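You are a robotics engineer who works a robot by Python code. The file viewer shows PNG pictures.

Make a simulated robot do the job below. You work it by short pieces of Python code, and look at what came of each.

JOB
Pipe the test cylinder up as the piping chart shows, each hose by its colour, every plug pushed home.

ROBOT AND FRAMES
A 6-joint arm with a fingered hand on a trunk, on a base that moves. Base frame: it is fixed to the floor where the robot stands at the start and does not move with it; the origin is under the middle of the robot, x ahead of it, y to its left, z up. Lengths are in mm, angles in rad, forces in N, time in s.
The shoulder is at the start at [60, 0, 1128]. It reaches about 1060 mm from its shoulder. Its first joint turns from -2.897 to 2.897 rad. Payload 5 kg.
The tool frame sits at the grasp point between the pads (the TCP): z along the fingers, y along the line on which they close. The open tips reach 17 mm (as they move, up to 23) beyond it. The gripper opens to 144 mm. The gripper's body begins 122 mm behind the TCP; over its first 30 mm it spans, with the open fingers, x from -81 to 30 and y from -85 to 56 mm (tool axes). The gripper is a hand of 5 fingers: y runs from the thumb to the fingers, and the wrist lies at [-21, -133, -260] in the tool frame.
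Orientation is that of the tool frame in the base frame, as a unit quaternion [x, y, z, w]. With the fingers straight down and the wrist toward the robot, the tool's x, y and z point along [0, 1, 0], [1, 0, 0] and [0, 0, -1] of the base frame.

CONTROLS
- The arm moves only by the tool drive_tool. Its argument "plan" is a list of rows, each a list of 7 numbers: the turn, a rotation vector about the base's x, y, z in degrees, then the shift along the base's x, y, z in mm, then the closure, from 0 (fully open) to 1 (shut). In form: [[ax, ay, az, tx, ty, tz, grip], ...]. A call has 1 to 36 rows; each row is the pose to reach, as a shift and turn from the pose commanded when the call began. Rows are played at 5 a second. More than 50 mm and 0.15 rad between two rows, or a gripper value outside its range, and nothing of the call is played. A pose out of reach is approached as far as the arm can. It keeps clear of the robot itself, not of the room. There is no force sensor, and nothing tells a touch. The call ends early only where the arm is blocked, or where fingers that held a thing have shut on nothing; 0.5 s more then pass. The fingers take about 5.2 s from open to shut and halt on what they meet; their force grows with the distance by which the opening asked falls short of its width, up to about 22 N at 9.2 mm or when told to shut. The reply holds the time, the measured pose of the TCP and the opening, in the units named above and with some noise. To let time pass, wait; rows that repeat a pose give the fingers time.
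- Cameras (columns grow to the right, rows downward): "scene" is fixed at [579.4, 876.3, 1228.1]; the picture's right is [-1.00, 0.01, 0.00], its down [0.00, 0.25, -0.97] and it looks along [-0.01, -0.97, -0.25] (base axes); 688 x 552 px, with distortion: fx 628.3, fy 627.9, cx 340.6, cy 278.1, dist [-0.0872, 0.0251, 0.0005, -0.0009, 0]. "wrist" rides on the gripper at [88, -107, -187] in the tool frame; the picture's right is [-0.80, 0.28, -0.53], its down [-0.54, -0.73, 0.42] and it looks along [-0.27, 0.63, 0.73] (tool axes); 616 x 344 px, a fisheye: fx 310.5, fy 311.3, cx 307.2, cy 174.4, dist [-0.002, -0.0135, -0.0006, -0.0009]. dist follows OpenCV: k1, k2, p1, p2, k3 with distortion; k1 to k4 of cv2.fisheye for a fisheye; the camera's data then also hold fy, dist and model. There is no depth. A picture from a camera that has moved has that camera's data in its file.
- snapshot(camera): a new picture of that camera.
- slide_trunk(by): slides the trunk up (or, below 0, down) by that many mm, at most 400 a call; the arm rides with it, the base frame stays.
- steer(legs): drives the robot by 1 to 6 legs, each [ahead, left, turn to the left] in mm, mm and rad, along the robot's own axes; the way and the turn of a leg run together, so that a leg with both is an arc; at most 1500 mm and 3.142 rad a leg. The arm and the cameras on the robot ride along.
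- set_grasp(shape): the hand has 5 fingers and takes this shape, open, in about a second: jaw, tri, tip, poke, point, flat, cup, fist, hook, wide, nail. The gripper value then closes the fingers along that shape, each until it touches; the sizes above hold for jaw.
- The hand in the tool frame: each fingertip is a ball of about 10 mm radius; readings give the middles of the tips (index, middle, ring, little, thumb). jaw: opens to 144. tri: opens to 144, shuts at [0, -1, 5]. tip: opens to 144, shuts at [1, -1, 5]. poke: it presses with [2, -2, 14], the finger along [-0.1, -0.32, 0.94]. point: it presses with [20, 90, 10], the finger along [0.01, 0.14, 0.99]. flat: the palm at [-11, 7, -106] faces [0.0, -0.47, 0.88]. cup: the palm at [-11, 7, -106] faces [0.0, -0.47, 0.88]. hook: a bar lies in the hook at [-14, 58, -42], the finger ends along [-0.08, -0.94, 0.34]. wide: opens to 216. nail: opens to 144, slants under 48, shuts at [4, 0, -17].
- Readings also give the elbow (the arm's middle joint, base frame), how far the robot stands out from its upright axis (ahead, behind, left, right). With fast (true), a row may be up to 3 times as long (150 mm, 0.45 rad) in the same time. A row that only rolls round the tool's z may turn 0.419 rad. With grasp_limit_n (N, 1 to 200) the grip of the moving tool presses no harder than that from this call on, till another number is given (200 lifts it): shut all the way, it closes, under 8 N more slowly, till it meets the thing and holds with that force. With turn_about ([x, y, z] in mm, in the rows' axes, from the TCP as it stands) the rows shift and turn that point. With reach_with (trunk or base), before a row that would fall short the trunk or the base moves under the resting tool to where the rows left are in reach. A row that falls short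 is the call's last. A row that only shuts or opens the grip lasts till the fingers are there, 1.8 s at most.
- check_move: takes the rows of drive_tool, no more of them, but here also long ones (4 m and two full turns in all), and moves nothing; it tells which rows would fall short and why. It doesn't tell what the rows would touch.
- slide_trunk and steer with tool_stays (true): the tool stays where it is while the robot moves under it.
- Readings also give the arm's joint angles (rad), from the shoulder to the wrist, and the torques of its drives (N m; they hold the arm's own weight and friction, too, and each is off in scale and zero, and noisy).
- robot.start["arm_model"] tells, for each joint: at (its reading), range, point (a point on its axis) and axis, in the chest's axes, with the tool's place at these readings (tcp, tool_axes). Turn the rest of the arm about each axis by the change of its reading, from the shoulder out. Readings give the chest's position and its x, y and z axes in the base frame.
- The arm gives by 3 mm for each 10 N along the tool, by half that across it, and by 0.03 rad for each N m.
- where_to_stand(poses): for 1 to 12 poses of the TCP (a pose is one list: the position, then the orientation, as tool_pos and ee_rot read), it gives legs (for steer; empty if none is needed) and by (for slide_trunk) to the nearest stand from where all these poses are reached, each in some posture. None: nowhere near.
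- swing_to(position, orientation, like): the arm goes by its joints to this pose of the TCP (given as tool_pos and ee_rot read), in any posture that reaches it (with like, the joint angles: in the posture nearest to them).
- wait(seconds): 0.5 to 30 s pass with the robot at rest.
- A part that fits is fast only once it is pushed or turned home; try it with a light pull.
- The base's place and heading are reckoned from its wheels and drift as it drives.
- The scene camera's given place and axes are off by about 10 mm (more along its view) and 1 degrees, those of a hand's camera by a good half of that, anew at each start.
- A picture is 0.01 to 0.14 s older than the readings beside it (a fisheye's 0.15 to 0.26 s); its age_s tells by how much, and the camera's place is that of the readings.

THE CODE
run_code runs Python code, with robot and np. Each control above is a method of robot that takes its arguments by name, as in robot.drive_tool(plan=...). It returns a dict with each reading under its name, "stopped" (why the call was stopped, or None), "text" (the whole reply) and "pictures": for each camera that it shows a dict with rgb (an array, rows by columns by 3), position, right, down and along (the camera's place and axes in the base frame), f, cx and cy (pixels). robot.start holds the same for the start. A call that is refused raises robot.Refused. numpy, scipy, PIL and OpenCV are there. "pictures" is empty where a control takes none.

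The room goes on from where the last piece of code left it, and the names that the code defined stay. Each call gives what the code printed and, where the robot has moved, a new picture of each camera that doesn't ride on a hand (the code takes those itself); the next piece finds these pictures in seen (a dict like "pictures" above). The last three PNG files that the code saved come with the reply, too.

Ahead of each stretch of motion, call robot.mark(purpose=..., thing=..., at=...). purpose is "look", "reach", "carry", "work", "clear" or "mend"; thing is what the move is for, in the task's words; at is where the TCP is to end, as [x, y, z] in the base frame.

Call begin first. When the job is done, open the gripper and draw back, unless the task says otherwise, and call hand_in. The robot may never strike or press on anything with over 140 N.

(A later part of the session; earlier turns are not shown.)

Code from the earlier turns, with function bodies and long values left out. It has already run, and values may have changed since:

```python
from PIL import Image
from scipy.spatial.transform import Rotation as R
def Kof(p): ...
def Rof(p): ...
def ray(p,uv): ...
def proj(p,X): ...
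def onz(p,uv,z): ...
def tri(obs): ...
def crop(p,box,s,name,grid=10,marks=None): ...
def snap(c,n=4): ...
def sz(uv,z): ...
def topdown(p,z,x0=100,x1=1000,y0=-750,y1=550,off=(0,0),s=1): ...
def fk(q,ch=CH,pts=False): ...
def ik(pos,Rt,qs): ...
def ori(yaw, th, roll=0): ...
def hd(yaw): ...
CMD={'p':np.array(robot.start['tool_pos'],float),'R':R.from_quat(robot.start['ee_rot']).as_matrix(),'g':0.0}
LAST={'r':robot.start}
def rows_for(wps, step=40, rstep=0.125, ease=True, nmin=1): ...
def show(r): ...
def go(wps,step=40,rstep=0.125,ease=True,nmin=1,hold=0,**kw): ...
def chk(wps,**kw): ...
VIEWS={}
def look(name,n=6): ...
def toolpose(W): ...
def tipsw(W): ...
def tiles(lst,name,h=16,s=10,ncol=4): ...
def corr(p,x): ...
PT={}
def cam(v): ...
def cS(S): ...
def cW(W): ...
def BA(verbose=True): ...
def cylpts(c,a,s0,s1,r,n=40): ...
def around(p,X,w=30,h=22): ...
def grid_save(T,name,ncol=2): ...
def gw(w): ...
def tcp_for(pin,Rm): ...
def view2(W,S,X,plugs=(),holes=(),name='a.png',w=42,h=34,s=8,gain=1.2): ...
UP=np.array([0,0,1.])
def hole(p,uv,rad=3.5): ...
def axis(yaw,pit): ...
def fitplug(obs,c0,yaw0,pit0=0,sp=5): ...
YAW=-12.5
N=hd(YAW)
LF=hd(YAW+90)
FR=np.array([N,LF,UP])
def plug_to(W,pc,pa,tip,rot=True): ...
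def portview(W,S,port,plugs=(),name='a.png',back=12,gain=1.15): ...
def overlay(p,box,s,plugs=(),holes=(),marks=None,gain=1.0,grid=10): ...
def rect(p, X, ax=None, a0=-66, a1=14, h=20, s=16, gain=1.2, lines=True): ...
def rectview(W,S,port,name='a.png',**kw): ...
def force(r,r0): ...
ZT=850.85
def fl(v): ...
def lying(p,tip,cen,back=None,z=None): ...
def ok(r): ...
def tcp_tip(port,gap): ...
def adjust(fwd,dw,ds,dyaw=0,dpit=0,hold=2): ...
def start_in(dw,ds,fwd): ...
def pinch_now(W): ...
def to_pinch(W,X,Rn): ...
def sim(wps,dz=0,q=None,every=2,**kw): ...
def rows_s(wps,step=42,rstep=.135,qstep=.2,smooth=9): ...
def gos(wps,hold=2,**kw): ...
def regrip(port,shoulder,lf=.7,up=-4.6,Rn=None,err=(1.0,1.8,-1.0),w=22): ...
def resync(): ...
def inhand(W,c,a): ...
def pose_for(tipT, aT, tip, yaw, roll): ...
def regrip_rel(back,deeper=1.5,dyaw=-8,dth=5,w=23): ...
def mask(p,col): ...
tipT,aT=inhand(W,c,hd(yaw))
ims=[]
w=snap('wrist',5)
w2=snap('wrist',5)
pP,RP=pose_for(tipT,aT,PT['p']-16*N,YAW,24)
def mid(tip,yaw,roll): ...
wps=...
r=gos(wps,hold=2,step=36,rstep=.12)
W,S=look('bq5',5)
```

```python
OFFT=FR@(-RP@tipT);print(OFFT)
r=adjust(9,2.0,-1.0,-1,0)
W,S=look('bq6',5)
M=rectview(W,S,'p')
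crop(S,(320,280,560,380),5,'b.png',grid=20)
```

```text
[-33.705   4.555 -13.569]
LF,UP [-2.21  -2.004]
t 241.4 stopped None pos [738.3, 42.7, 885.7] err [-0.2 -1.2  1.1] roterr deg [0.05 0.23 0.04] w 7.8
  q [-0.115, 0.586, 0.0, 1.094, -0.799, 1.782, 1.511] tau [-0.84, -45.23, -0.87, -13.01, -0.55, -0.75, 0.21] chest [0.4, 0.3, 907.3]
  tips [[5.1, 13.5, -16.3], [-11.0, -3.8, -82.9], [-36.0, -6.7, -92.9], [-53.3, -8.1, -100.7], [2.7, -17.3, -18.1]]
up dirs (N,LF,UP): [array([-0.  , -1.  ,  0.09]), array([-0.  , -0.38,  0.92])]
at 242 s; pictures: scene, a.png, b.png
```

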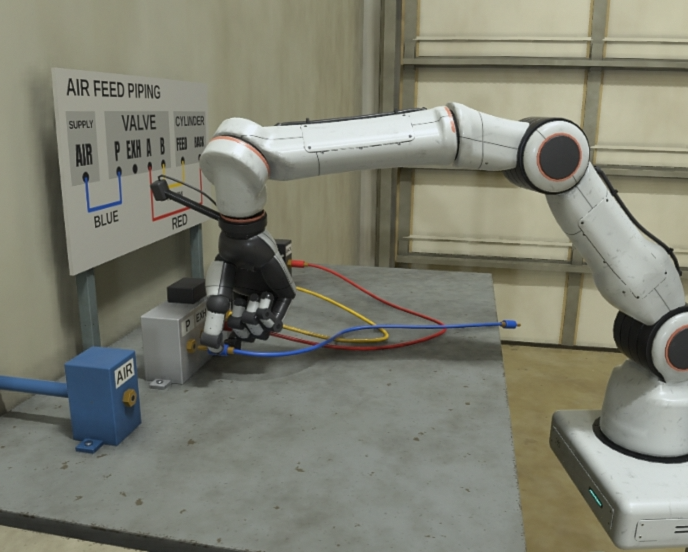

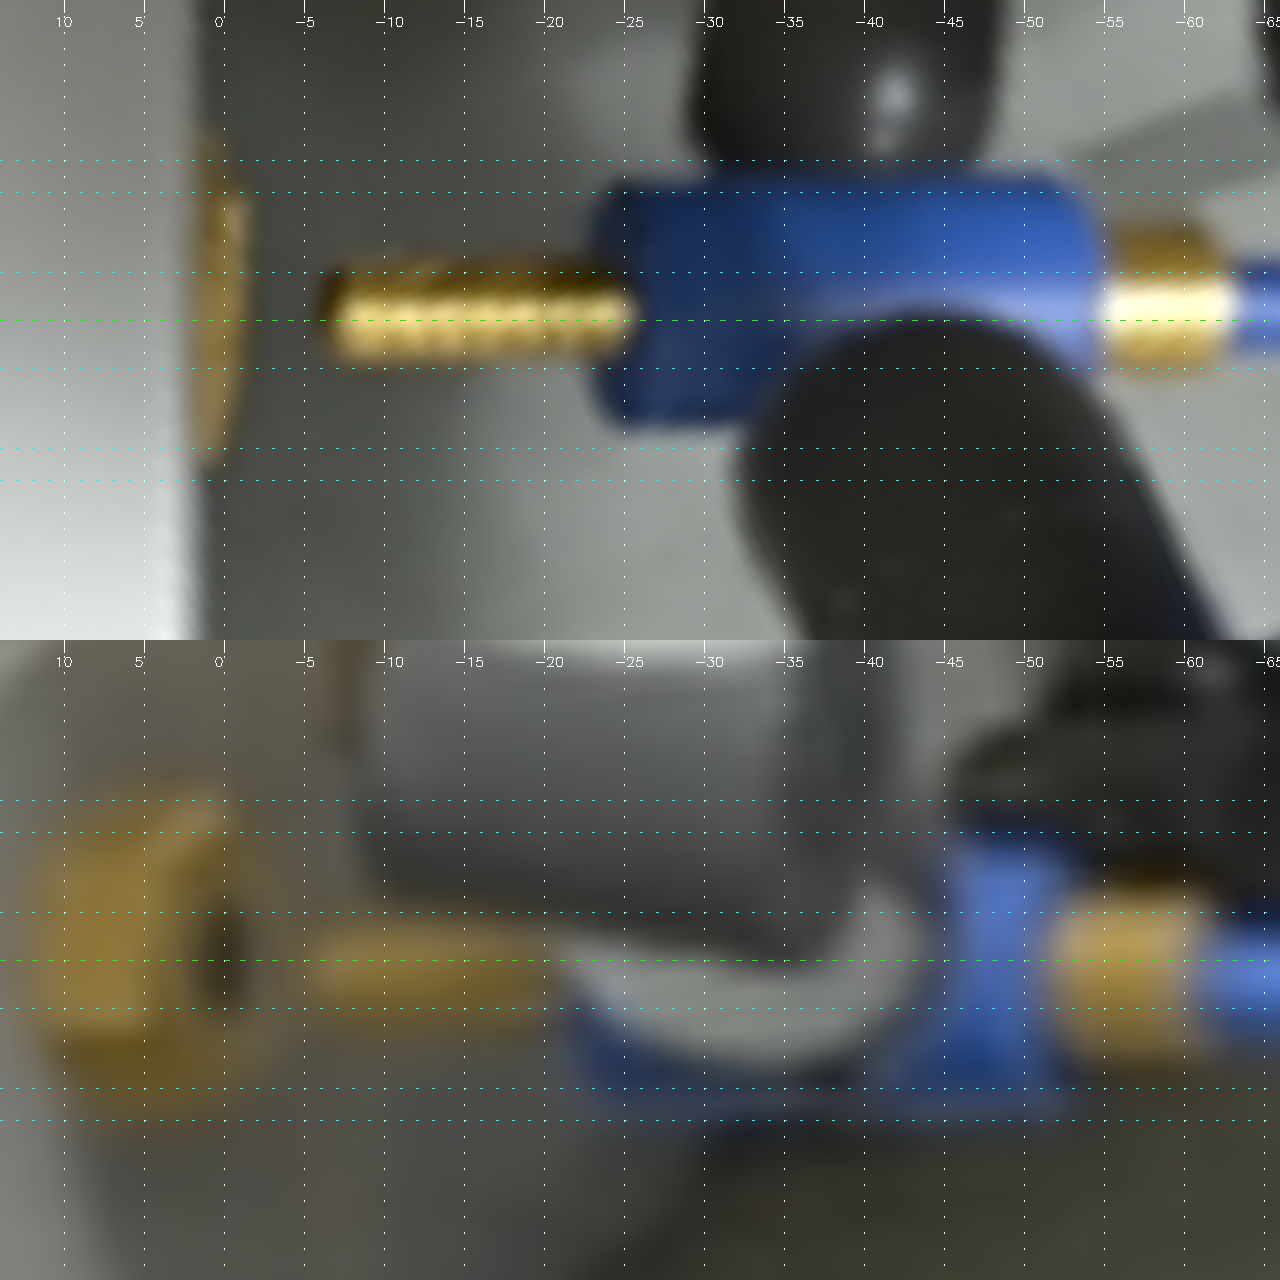

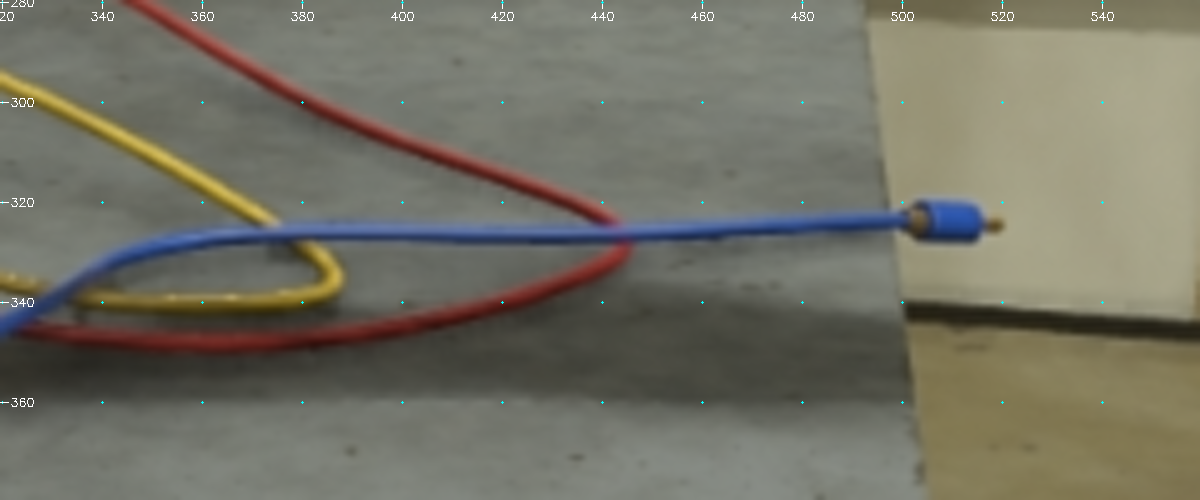

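```python
r0=LAST['r']
robot.mark(purpose="work",thing="push the blue plug home in port P",at=fl(CMD['p']+25*N))
r=start_in(0.4,0.6,19)
print(force(r,r0))
W,S=look('bq7',5)
M=rectview(W,S,'p')
```

```text
LF,UP [-0.358  0.501]
t 243.5 stopped None pos [755.9, 39.1, 886.7] err [-1.1 -0.3  1.6] roterr deg [0.05 0.23 0.04] w 8.1
  q [-0.106, 0.651, 0.0, 0.991, -0.822, 1.831, 1.471] tau [-0.17, -45.99, -0.73, -14.09, -0.78, -1.5, 0.34] chest [0.1, 0.3, 907.3]
  tips [[5.1, 13.5, -16.3], [-11.0, -3.8, -82.9], [-36.3, -5.9, -92.8], [-51.8, -7.8, -100.3], [2.7, -17.3, -18.1]]
[3.4 0.2 0.4]
up dirs (N,LF,UP): [array([ 0.  , -1.  ,  0.09]), array([-0.  , -0.38,  0.92])]
at 244 s; pictures: scene, a.png
```

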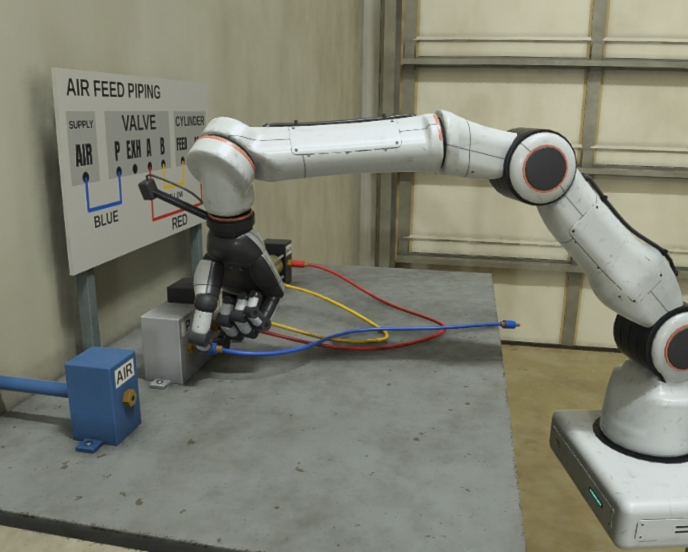

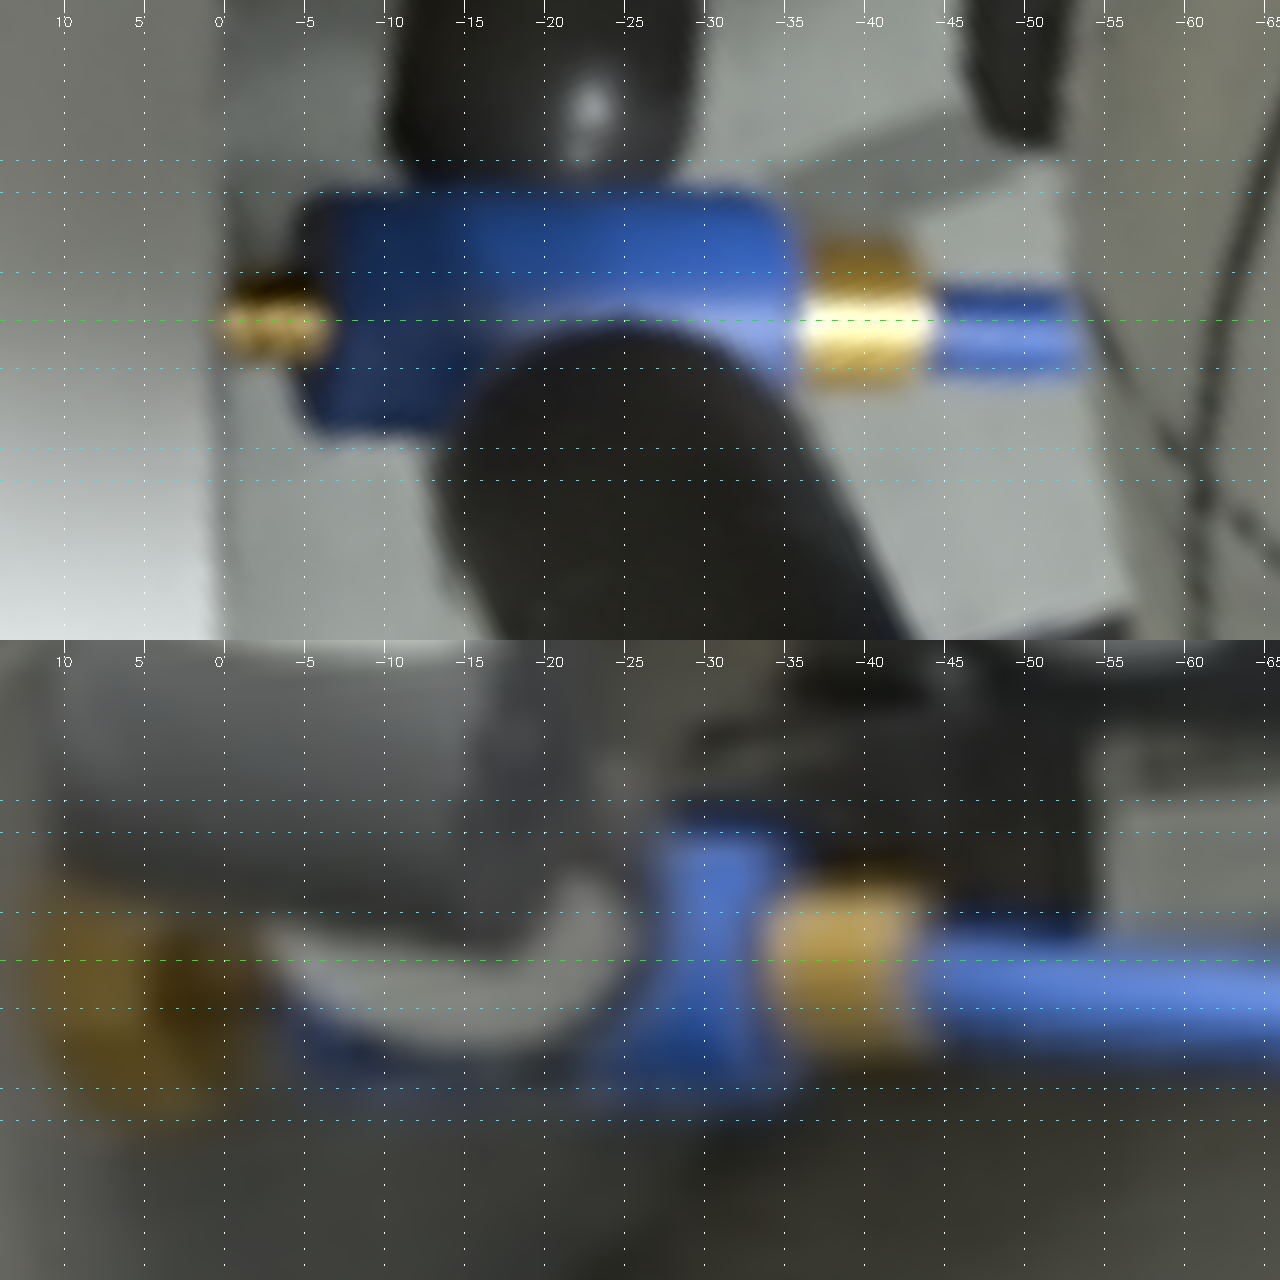

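```python
for k in('60','61','62','63','64'):
    w=VIEWS[k][0];print(k,w['r']['grip_width'],np.round((tipsw(w)-PT['b'])@FR.T,1).tolist(),np.round(FR@(w['cmd'][0]-PT['b']),1))
print(np.round((tipsw(W)-PT['p'])@FR.T,1).tolist(),np.round(FR@(CMD['p']-PT['p']),1))
w,s=VIEWS['61'];rectview(w,s,'b',name='b.png')
```

```text
60 10.0 [[-19.0, -15.3, -7.2], [-22.2, 10.5, 8.2]] [-21.9   4.7 -16.2]
61 4.0 [[-43.4, -12.2, -6.4], [-43.9, 8.5, 6.1]] [-44.5   5.4 -17.7]
62 3.7 [[-32.2, -12.6, -5.1], [-36.7, 8.7, 7.1]] [-29.5   5.9 -17.3]
63 3.9 [[-30.6, -13.5, -5.5], [-35.1, 7.8, 6.8]] [-25.    5.9 -17.3]
64 1.6 [[-39.9, -10.5, -2.8], [-40.2, 7.4, 6.0]] [-43.    5.5 -17.3]
[[-21.6, -16.3, -4.2], [-21.9, 11.4, 9.7]] [-22.4   3.6 -15.7]
up dirs (N,LF,UP): [array([-0.  , -1.  ,  0.08]), array([ 0.  , -0.33,  0.94])]
at 244 s; pictures: b.png
```

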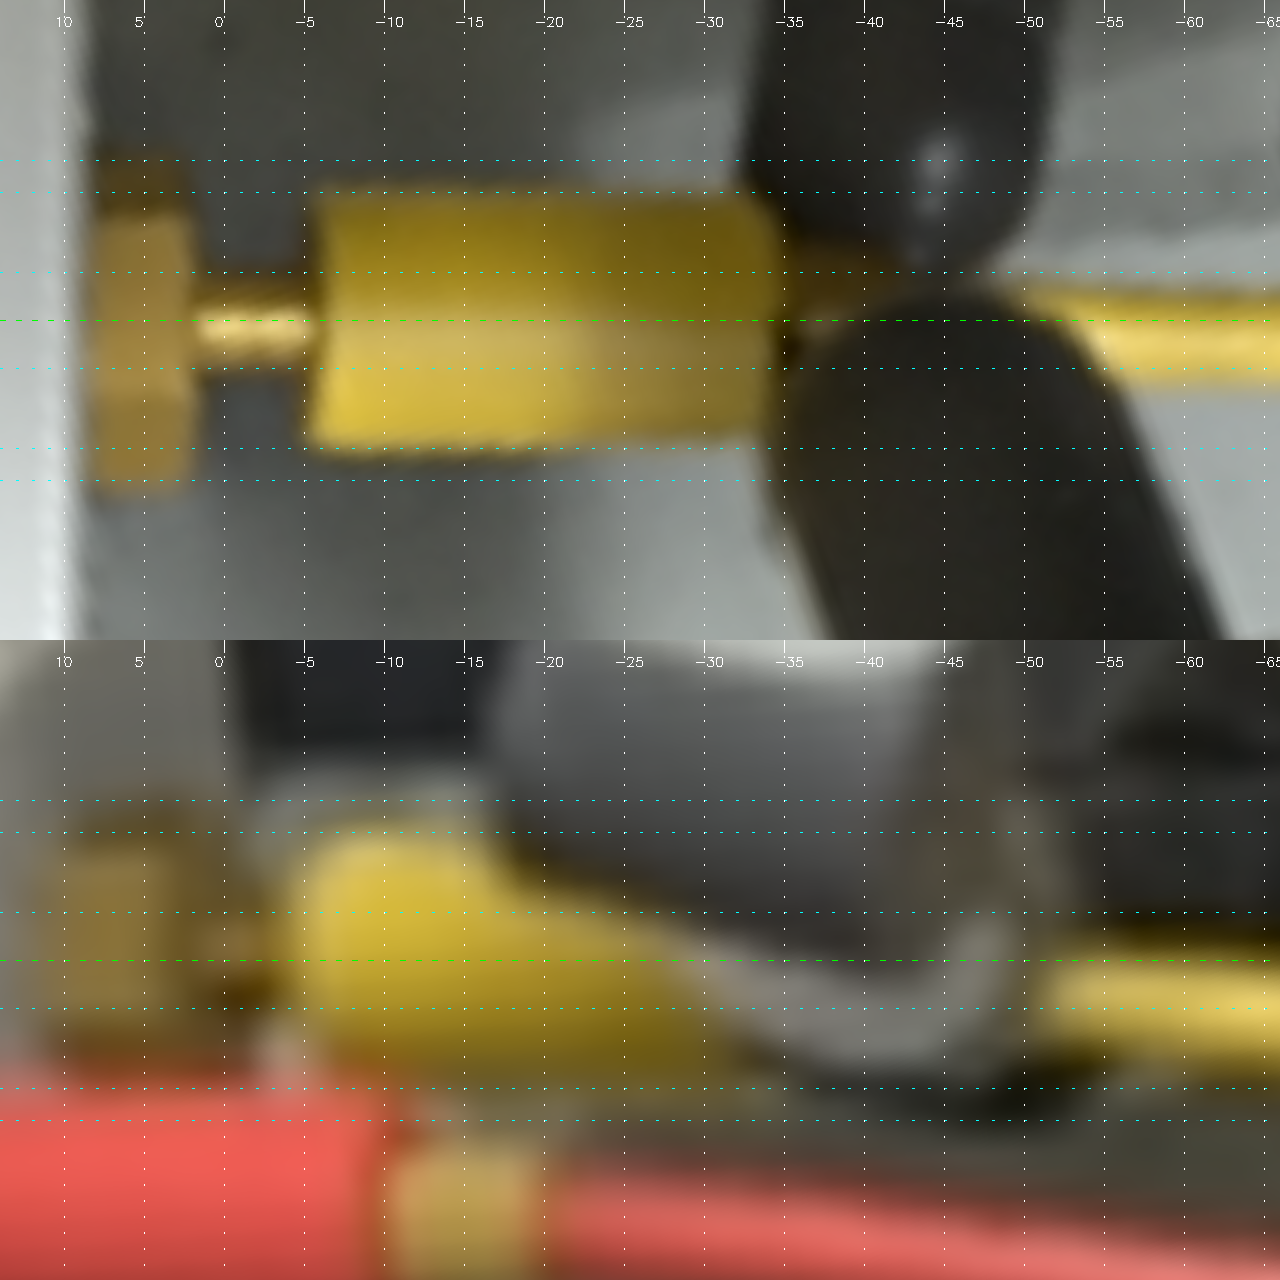

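```python
RB=VIEWS['61'][0]['cmd'][1]
print(np.degrees(R.from_matrix(RB@CMD['R'].T).as_rotvec())@FR.T, np.array(VIEWS['61'][0]['r']['tool_pos'])-VIEWS['61'][0]['cmd'][0],np.array(VIEWS['60'][0]['r']['tool_pos'])-VIEWS['60'][0]['cmd'][0])
PORT='p'
def regrip_abs(back,deeper,Rn,w=23):
    Rc=CMD['R'];dn=Rc[:,2]-N*(Rc[:,2]@N);dn/=np.linalg.norm(dn)
    P=np.array([4.3,-.9,-16.9]);pg=CMD['p']+Rc@P-back*N+deeper*dn-Rn@P
    go([(CMD['p']-1.0*N,None,gw(w))],hold=2)
    r=go([(pg,Rn,None)],step=8,rstep=.1,ease=False)
    print((tipsw({'r':r})-PT[PORT])@FR.T);return r
r1=regrip_abs(23,3.5,RB)
r=go([(CMD['p'],None,1.0)],hold=4)
W,S=look('bq8',5);print(np.round((tipsw(W)-PT['p'])@FR.T,1).tolist(),np.round(FR@(CMD['p']-PT['p']),1),force(r,r1))
M=rectview(W,S,'p')
```

```text
[-0.508 -3.366 -3.82 ] [-0.43  -0.951  0.644] [ 0.24  -0.653  0.412]
t 244.6 stopped None pos [756.0, 39.0, 886.9] err [-0.  -0.6  1.8] roterr deg [ 0.04  0.14 -0.09] w 22.0
  q [-0.105, 0.649, 0.0, 0.993, -0.82, 1.829, 1.471] tau [-0.37, -46.28, -0.54, -12.83, -0.67, -0.75, 0.18] chest [0.5, 0.3, 907.3]
  tips [[2.3, 21.6, -16.3], [-12.8, -4.5, -76.0], [-35.0, -7.7, -87.5], [-53.0, -10.5, -96.2], [3.3, -23.7, -18.0]]
t 245.7 stopped None pos [736.4, 44.2, 883.2] err [ 0.2 -1.2  1.5] roterr deg [-0.1   0.12  0.08] w 24.7
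  q [-0.134, 0.534, 0.0, 1.19, -0.789, 1.684, 1.667] tau [-0.65, -43.22, -0.66, -12.83, -0.76, -0.82, 0.19] chest [0.2, 0.3, 907.3]
  tips [[2.3, 21.6, -16.3], [-11.6, -6.3, -68.1], [-35.0, -8.7, -79.1], [-52.3, -12.5, -87.8], [2.8, -23.2, -18.0]]
[[-47.229 -22.283 -11.147]
 [-42.167  17.726   8.446]]
t 248.0 stopped None pos [734.6, 43.5, 882.8] err [-1.6 -1.9  1.1] roterr deg [ 0.04  0.14 -0.13] w 3.0
  q [-0.134, 0.532, 0.0, 1.194, -0.789, 1.684, 1.669] tau [-0.41, -42.94, -0.93, -14.19, -0.83, -1.39, 0.19] chest [0.1, 0.3, 907.3]
  tips [[7.9, 10.7, -15.8], [-12.1, -4.0, -83.0], [-36.1, -8.1, -92.2], [-51.4, -8.0, -100.2], [3.6, -14.6, -17.5]]
[[-42.1, -14.3, -6.8], [-43.8, 8.8, 4.3]] [-44.   5. -19.] [2.3 0.7 1. ]
up dirs (N,LF,UP): [array([-0.  , -1.  ,  0.08]), array([-0.  , -0.38,  0.92])]
at 248 s; pictures: scene, a.png
```

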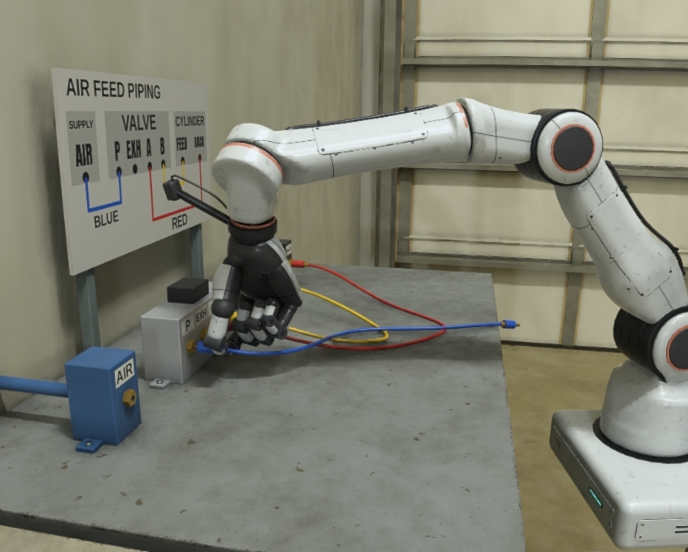

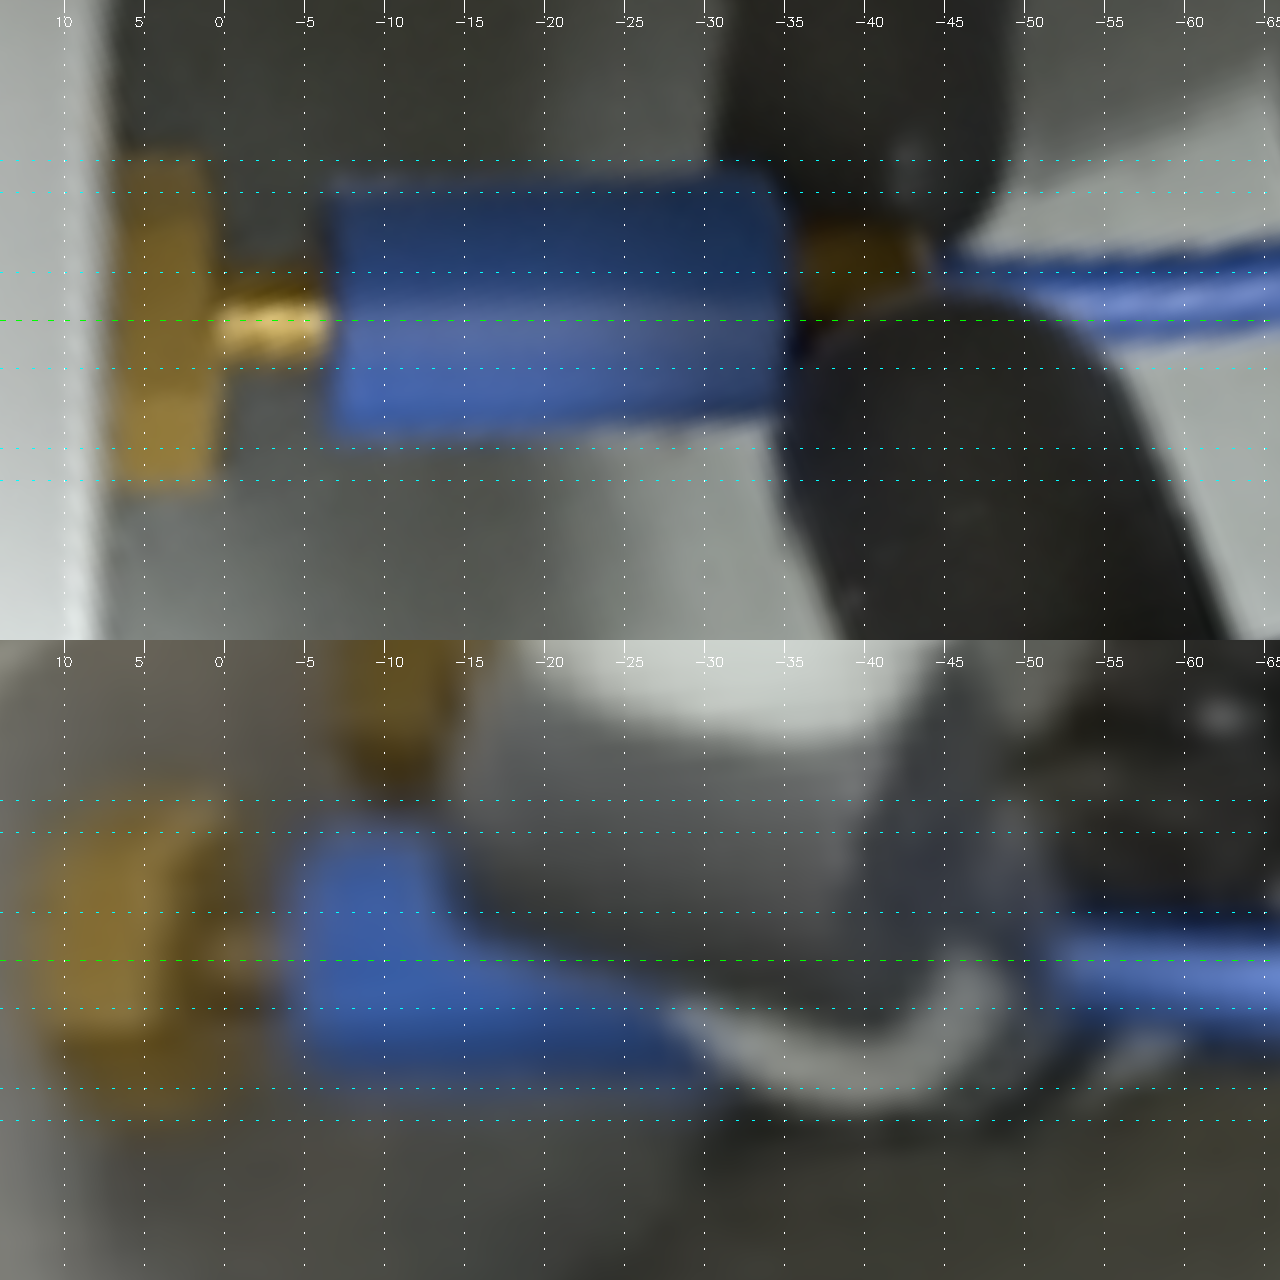

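```python
o=1.5*LF+1.0*UP
r=go([(CMD['p']+3*N+o,None,None),(CMD['p']+18*N+o,None,None)],step=3,ease=False,hold=3)
W,S=look('bq9',5);print(np.round((tipsw(W)-PT['p'])@FR.T,1).tolist(),np.round(FR@(CMD['p']-PT['p']),1),force(r,r1))
M=rectview(W,S,'p')
w,s=VIEWS['63'];rectview(w,s,'b',name='b.png')
```

```text
t 250.1 stopped None pos [746.6, 43.5, 884.2] err [-7.5  0.5  1.5] roterr deg [ 0.36  0.   -0.95] w 3.0
  q [-0.131, 0.576, 0.0, 1.127, -0.796, 1.717, 1.658] tau [1.29, -45.93, -0.78, -20.36, -2.35, -6.69, 0.98] chest [-0.1, 0.2, 908.4]
  tips [[8.4, 10.4, -14.3], [-12.3, -2.5, -82.5], [-35.1, -6.9, -92.9], [-51.4, -8.0, -100.2], [0.8, -12.2, -19.6]]
[[-29.8, -11.1, -6.6], [-35.5, 8.9, 6.2]] [-26.    6.5 -18. ] [26.6  4.4 -0.5]
up dirs (N,LF,UP): [array([ 0.  , -1.  ,  0.08]), array([-0.  , -0.38,  0.92])]
up dirs (N,LF,UP): [array([-0.  , -1.  ,  0.07]), array([-0.  , -0.33,  0.94])]
at 250 s; pictures: scene, a.png, b.png
```

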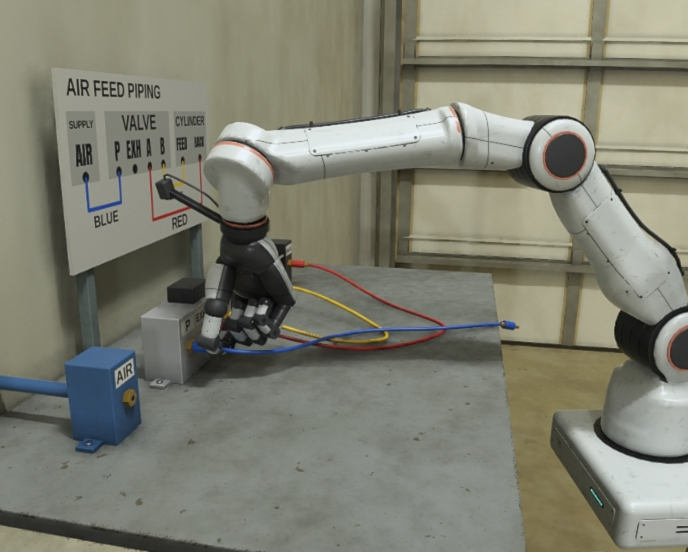

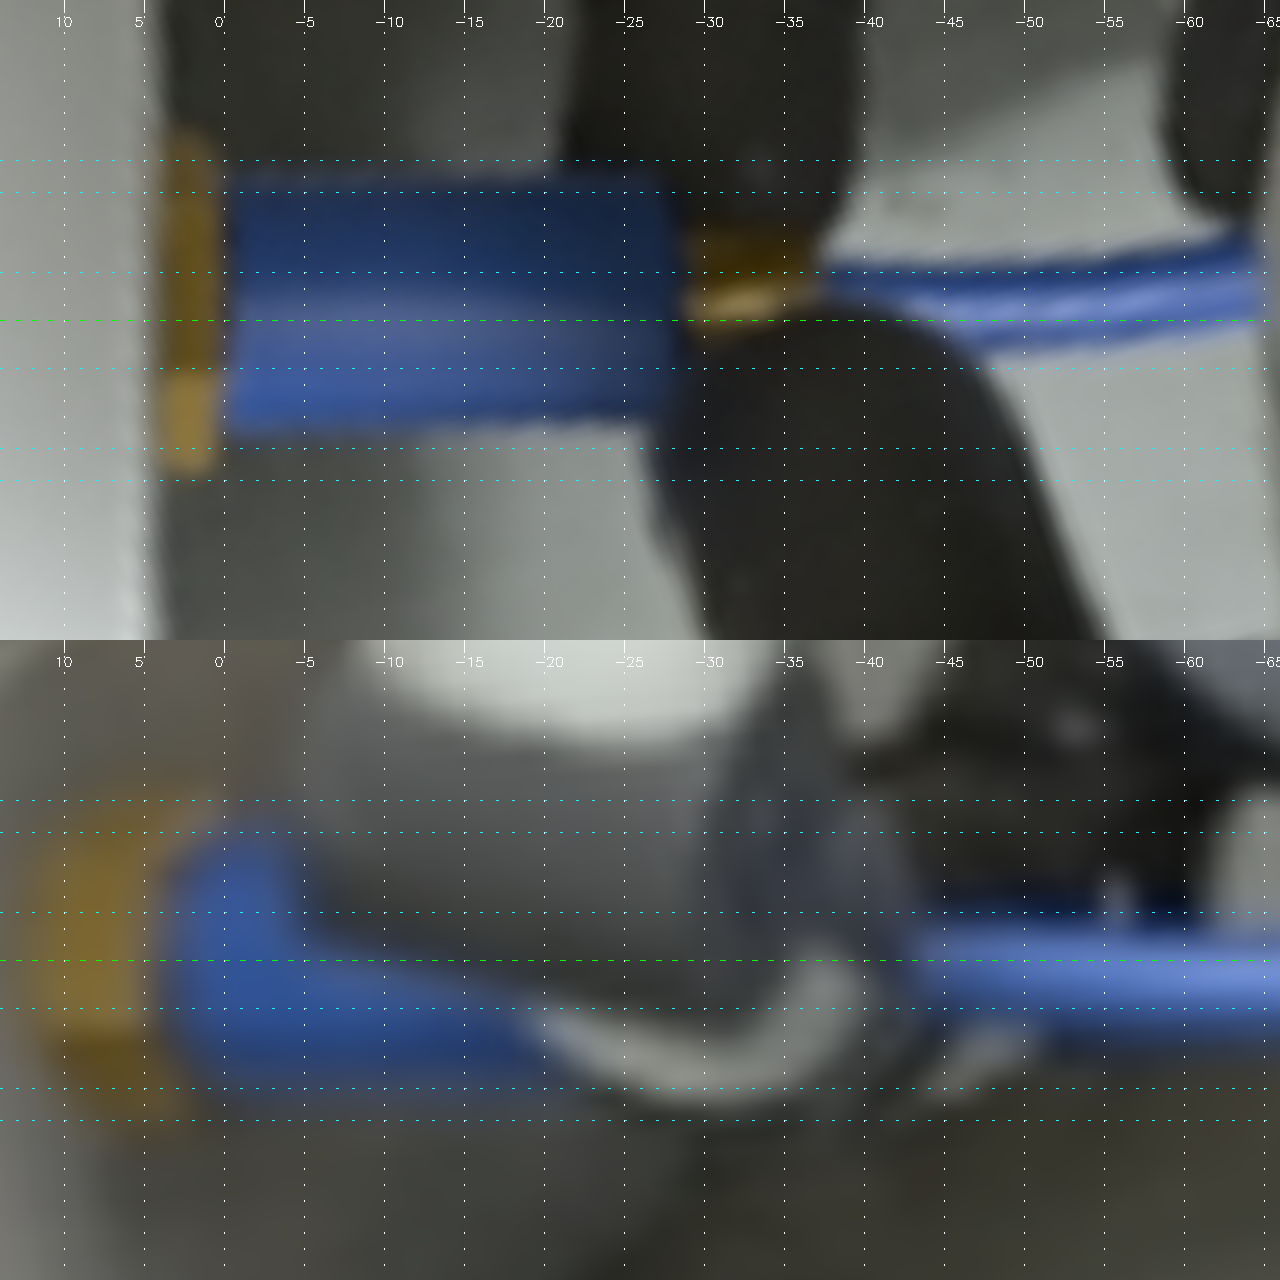

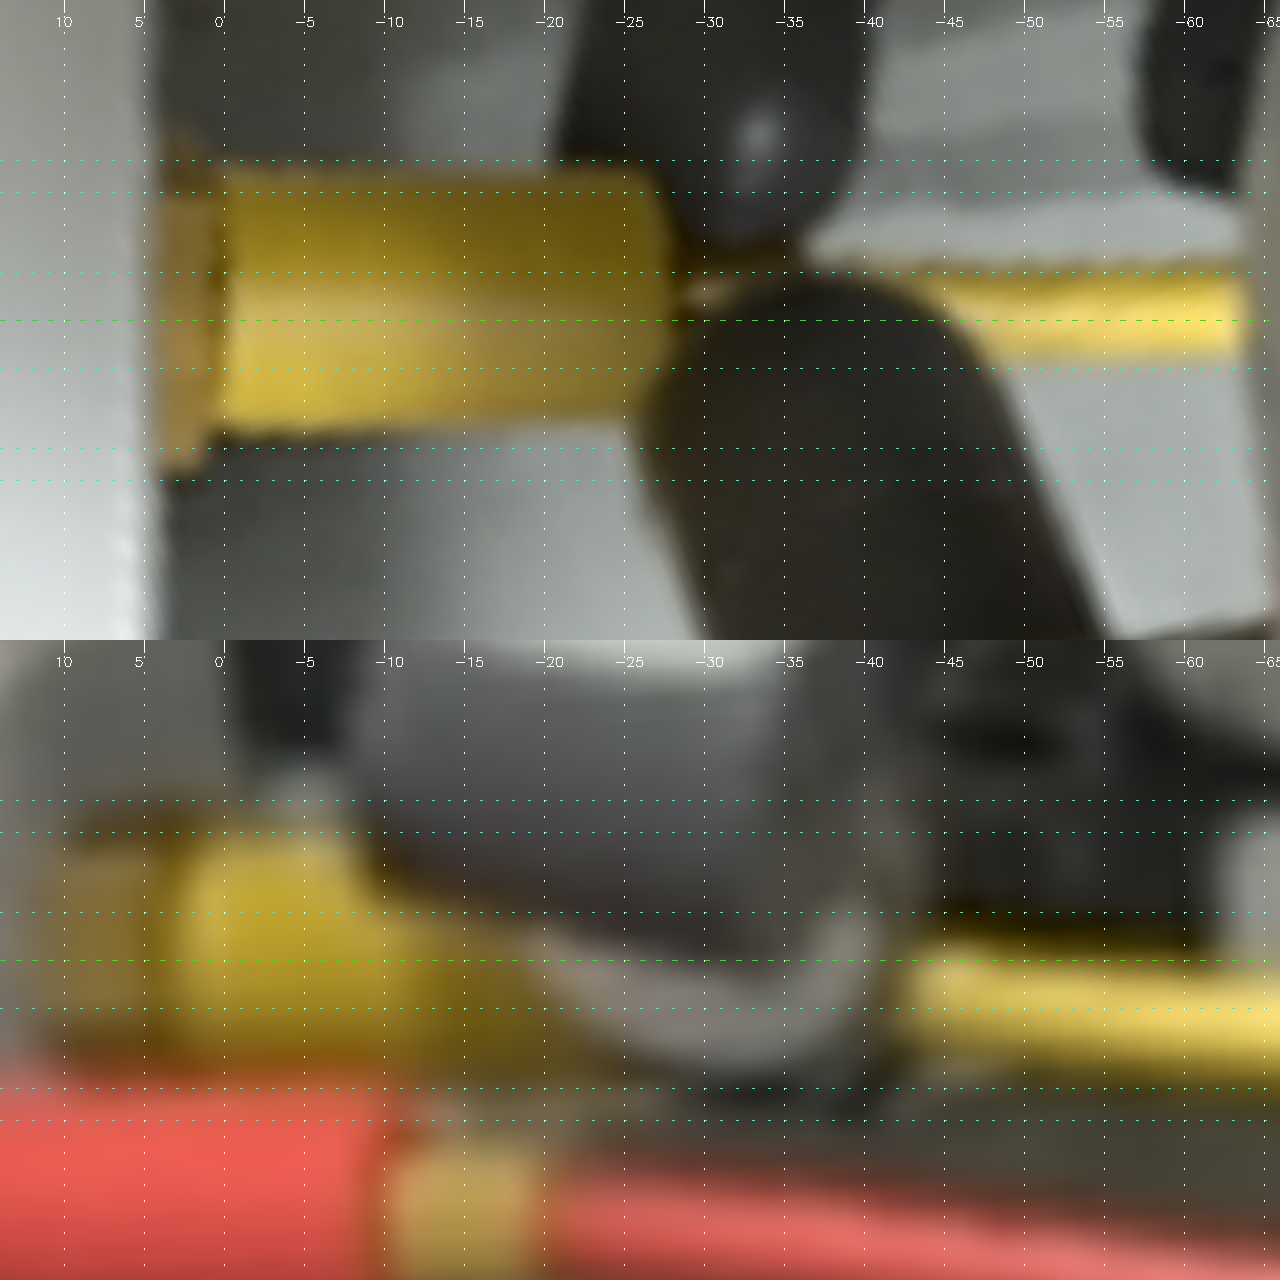

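```python
robot.mark(purpose="work",thing="light pull on the blue plug in port P",at=fl(CMD['p']-17*N))
r=go([(CMD['p']-17*N-.6*LF,None,None)],step=4,ease=False,hold=2)
W,S=look('bq10',6);print(np.round((tipsw(W)-PT['p'])@FR.T,1).tolist(),np.round(FR@(CMD['p']-PT['p']),1),force(r,r1))
M=rectview(W,S,'p')
crop(S,(180,270,560,400),4,'b.png',grid=20)
crop(255*(W['rgb']/255)**.85,(0,0,616,344),2,'c.png',grid=50)
```

```text
t 251.6 stopped None pos [740.5, 45.4, 884.6] err [ 3.2 -0.7  1.9] roterr deg [0.11 0.05 0.21] w 1.8
  q [-0.136, 0.543, 0.0, 1.168, -0.794, 1.7, 1.655] tau [-1.78, -44.16, -0.86, -12.1, -0.09, 1.04, -0.29] chest [0.9, 0.7, 908.6]
  tips [[8.1, 9.5, -14.8], [-12.3, -2.5, -82.5], [-35.1, -6.9, -92.9], [-51.4, -8.0, -100.2], [2.2, -13.3, -18.9]]
[[-36.2, -9.8, -5.4], [-40.3, 10.5, 6.6]] [-43.    5.9 -18. ] [-9.3 -0.6  3.9]
up dirs (N,LF,UP): [array([ 0.  , -1.  ,  0.09]), array([-0.  , -0.38,  0.92])]
at 252 s; pictures: scene, a.png, b.png, c.png
```

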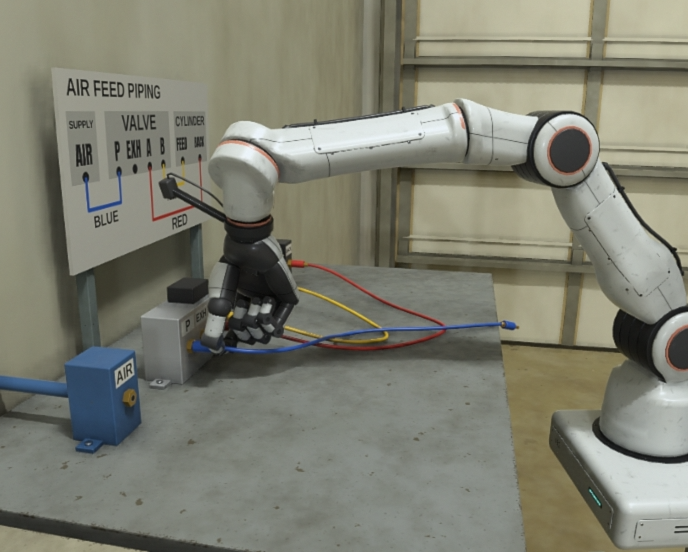

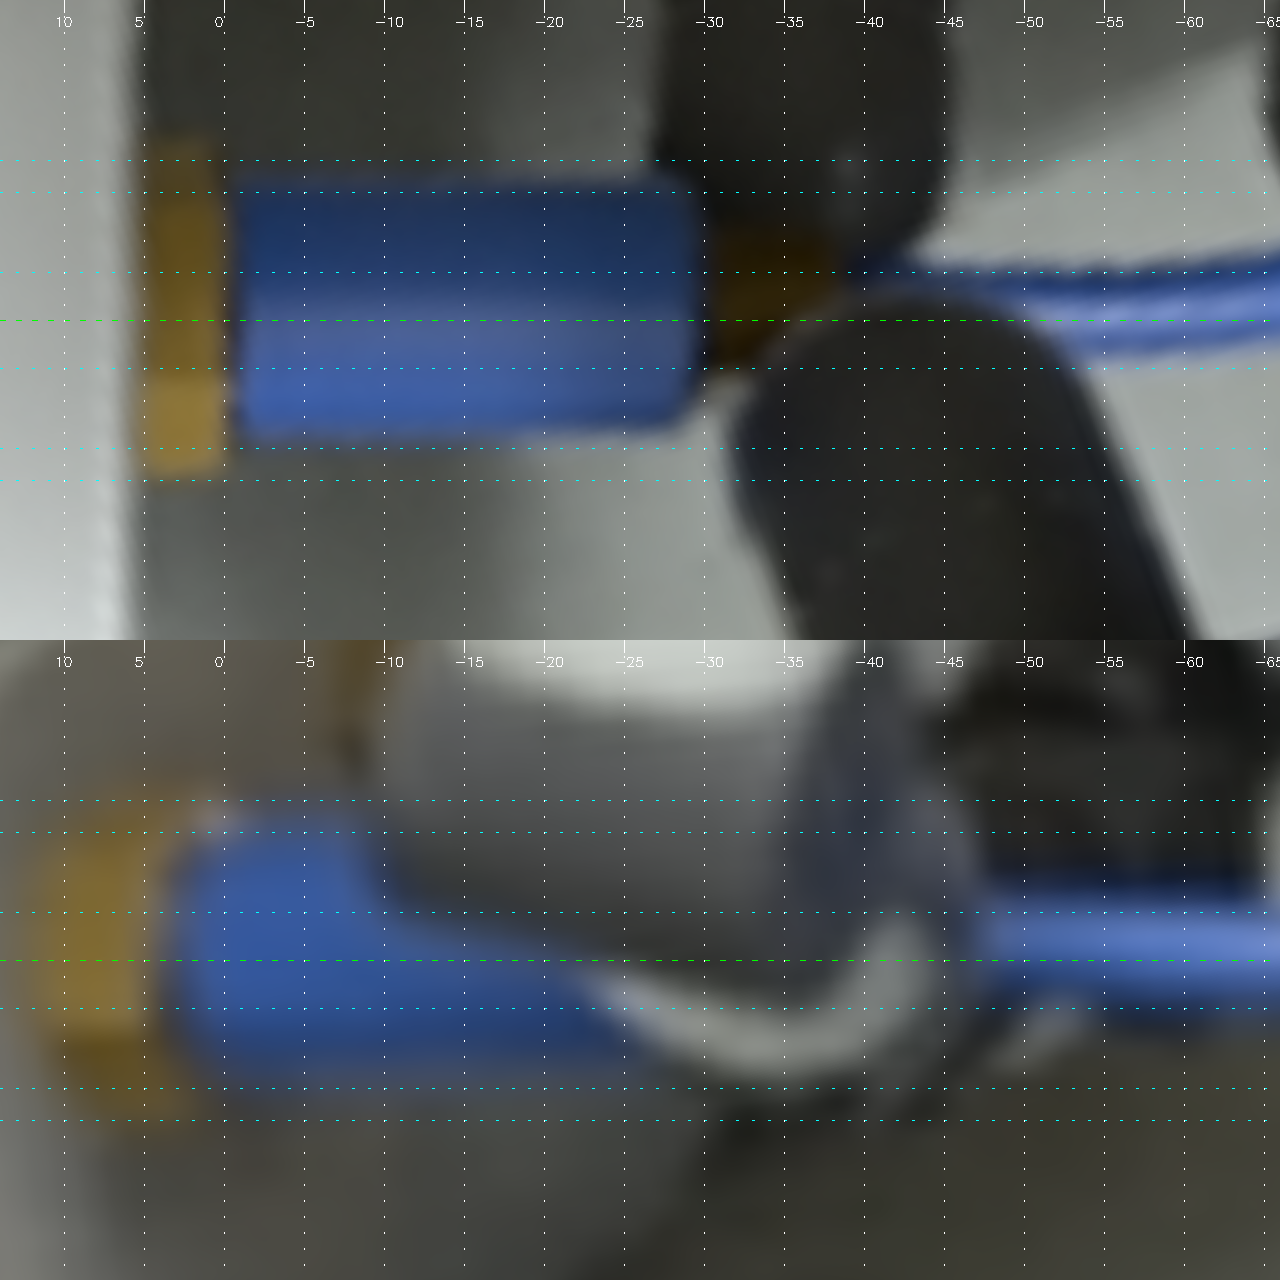

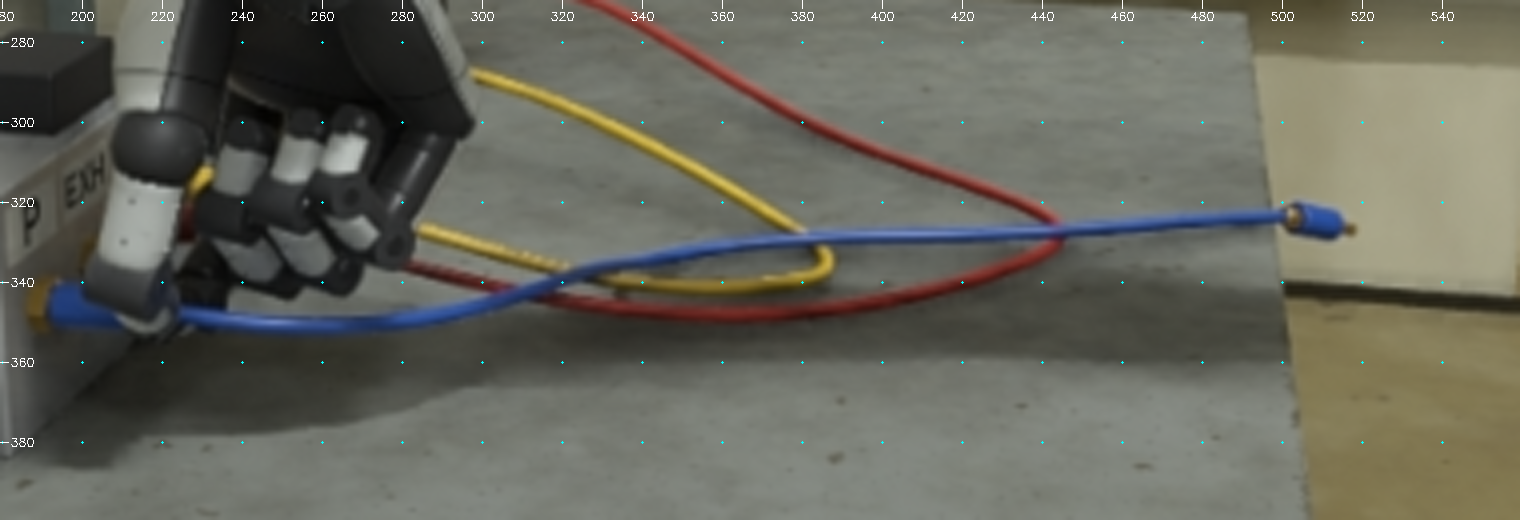

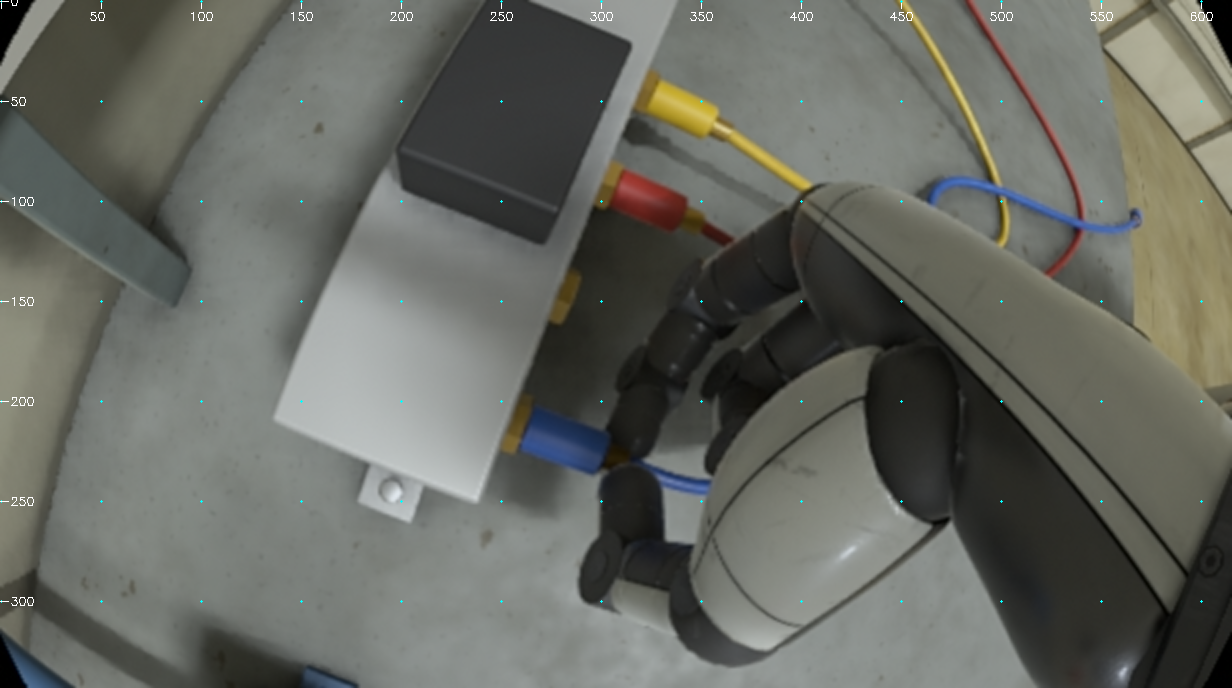

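```python
grid_save([overlay(W,(530,80,600,135),10,gain=1.1),overlay(S,(470,297,540,352),10,gain=1.1)],'a.png')
print(tri([(cW(W),(568,108)),(cS(S),(508.5,324.5))]))
print(tri([(cW(W),(540,112.5)),(cS(S),(444,327))]))
print(tri([(cW(W),(499.5,95.5)),(cS(S),(382,329))]))
for uv in[(492,273),(497,320),(502,365),(507,400),(520,530)]: print(onz(cS(S),uv,ZT))
print({k:v for k,v in LAST['r'].items() if k not in('pictures','text')})
```

```text
(array([ 235.704, -228.149,  847.257]), [array([-0.8,  0.4]), array([ 0.4, -1.1])])
(array([ 372.126, -173.283,  857.834]), [array([ 0.8, -0.4]), array([-0.4,  0.8])])
(array([ 484.806, -163.135,  859.061]), [array([-0.,  0.]), array([ 0., -0.])])
[ 172.769 -601.448  850.85 ]
[ 256.448 -238.027  850.85 ]
[306.827 -16.743 850.85 ]
[333.473 107.786 850.85 ]
[398.524 389.514 850.85 ]
{'stopped': None, 'time': 251.6, 'tool_pos': [740.5, 45.4, 884.6], 'ee_rot': [0.958, -0.181, 0.118, -0.189], 'grip_width': 1.8, 'shape': 'nail', 'fingertips': [[8.1, 9.5, -14.8], [-12.3, -2.5, -82.5], [-35.1, -6.9, -92.9], [-51.4, -8.0, -100.2], [2.2, -13.3, -18.9]], 'joint angles': [-0.136, 0.543, 0.0, 1.168, -0.794, 1.7, 1.655], 'joint torques': [-1.78, -44.16, -0.86, -12.1, -0.09, 1.04, -0.29], 'elbow': [275.5, 26.2, 1191.8], "joints allow a turn about the tool's z of": [0.873, -1.396], 'trunk travel left (down, up)': [-317.0, 273.0], 'robot x, y, heading': [-2.2, -0.4, 0.0], 'stands out': [815.0, 319.0, 319.0, 319.0], 'chest position': [0.9, 0.7, 908.6], 'chest axes': [[1.0, -0.0001, -0.0022], [0.0001, 1.0, -0.0004], [0.0022, 0.0004, 1.0]]}
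at 252 s; pictures: a.png
```

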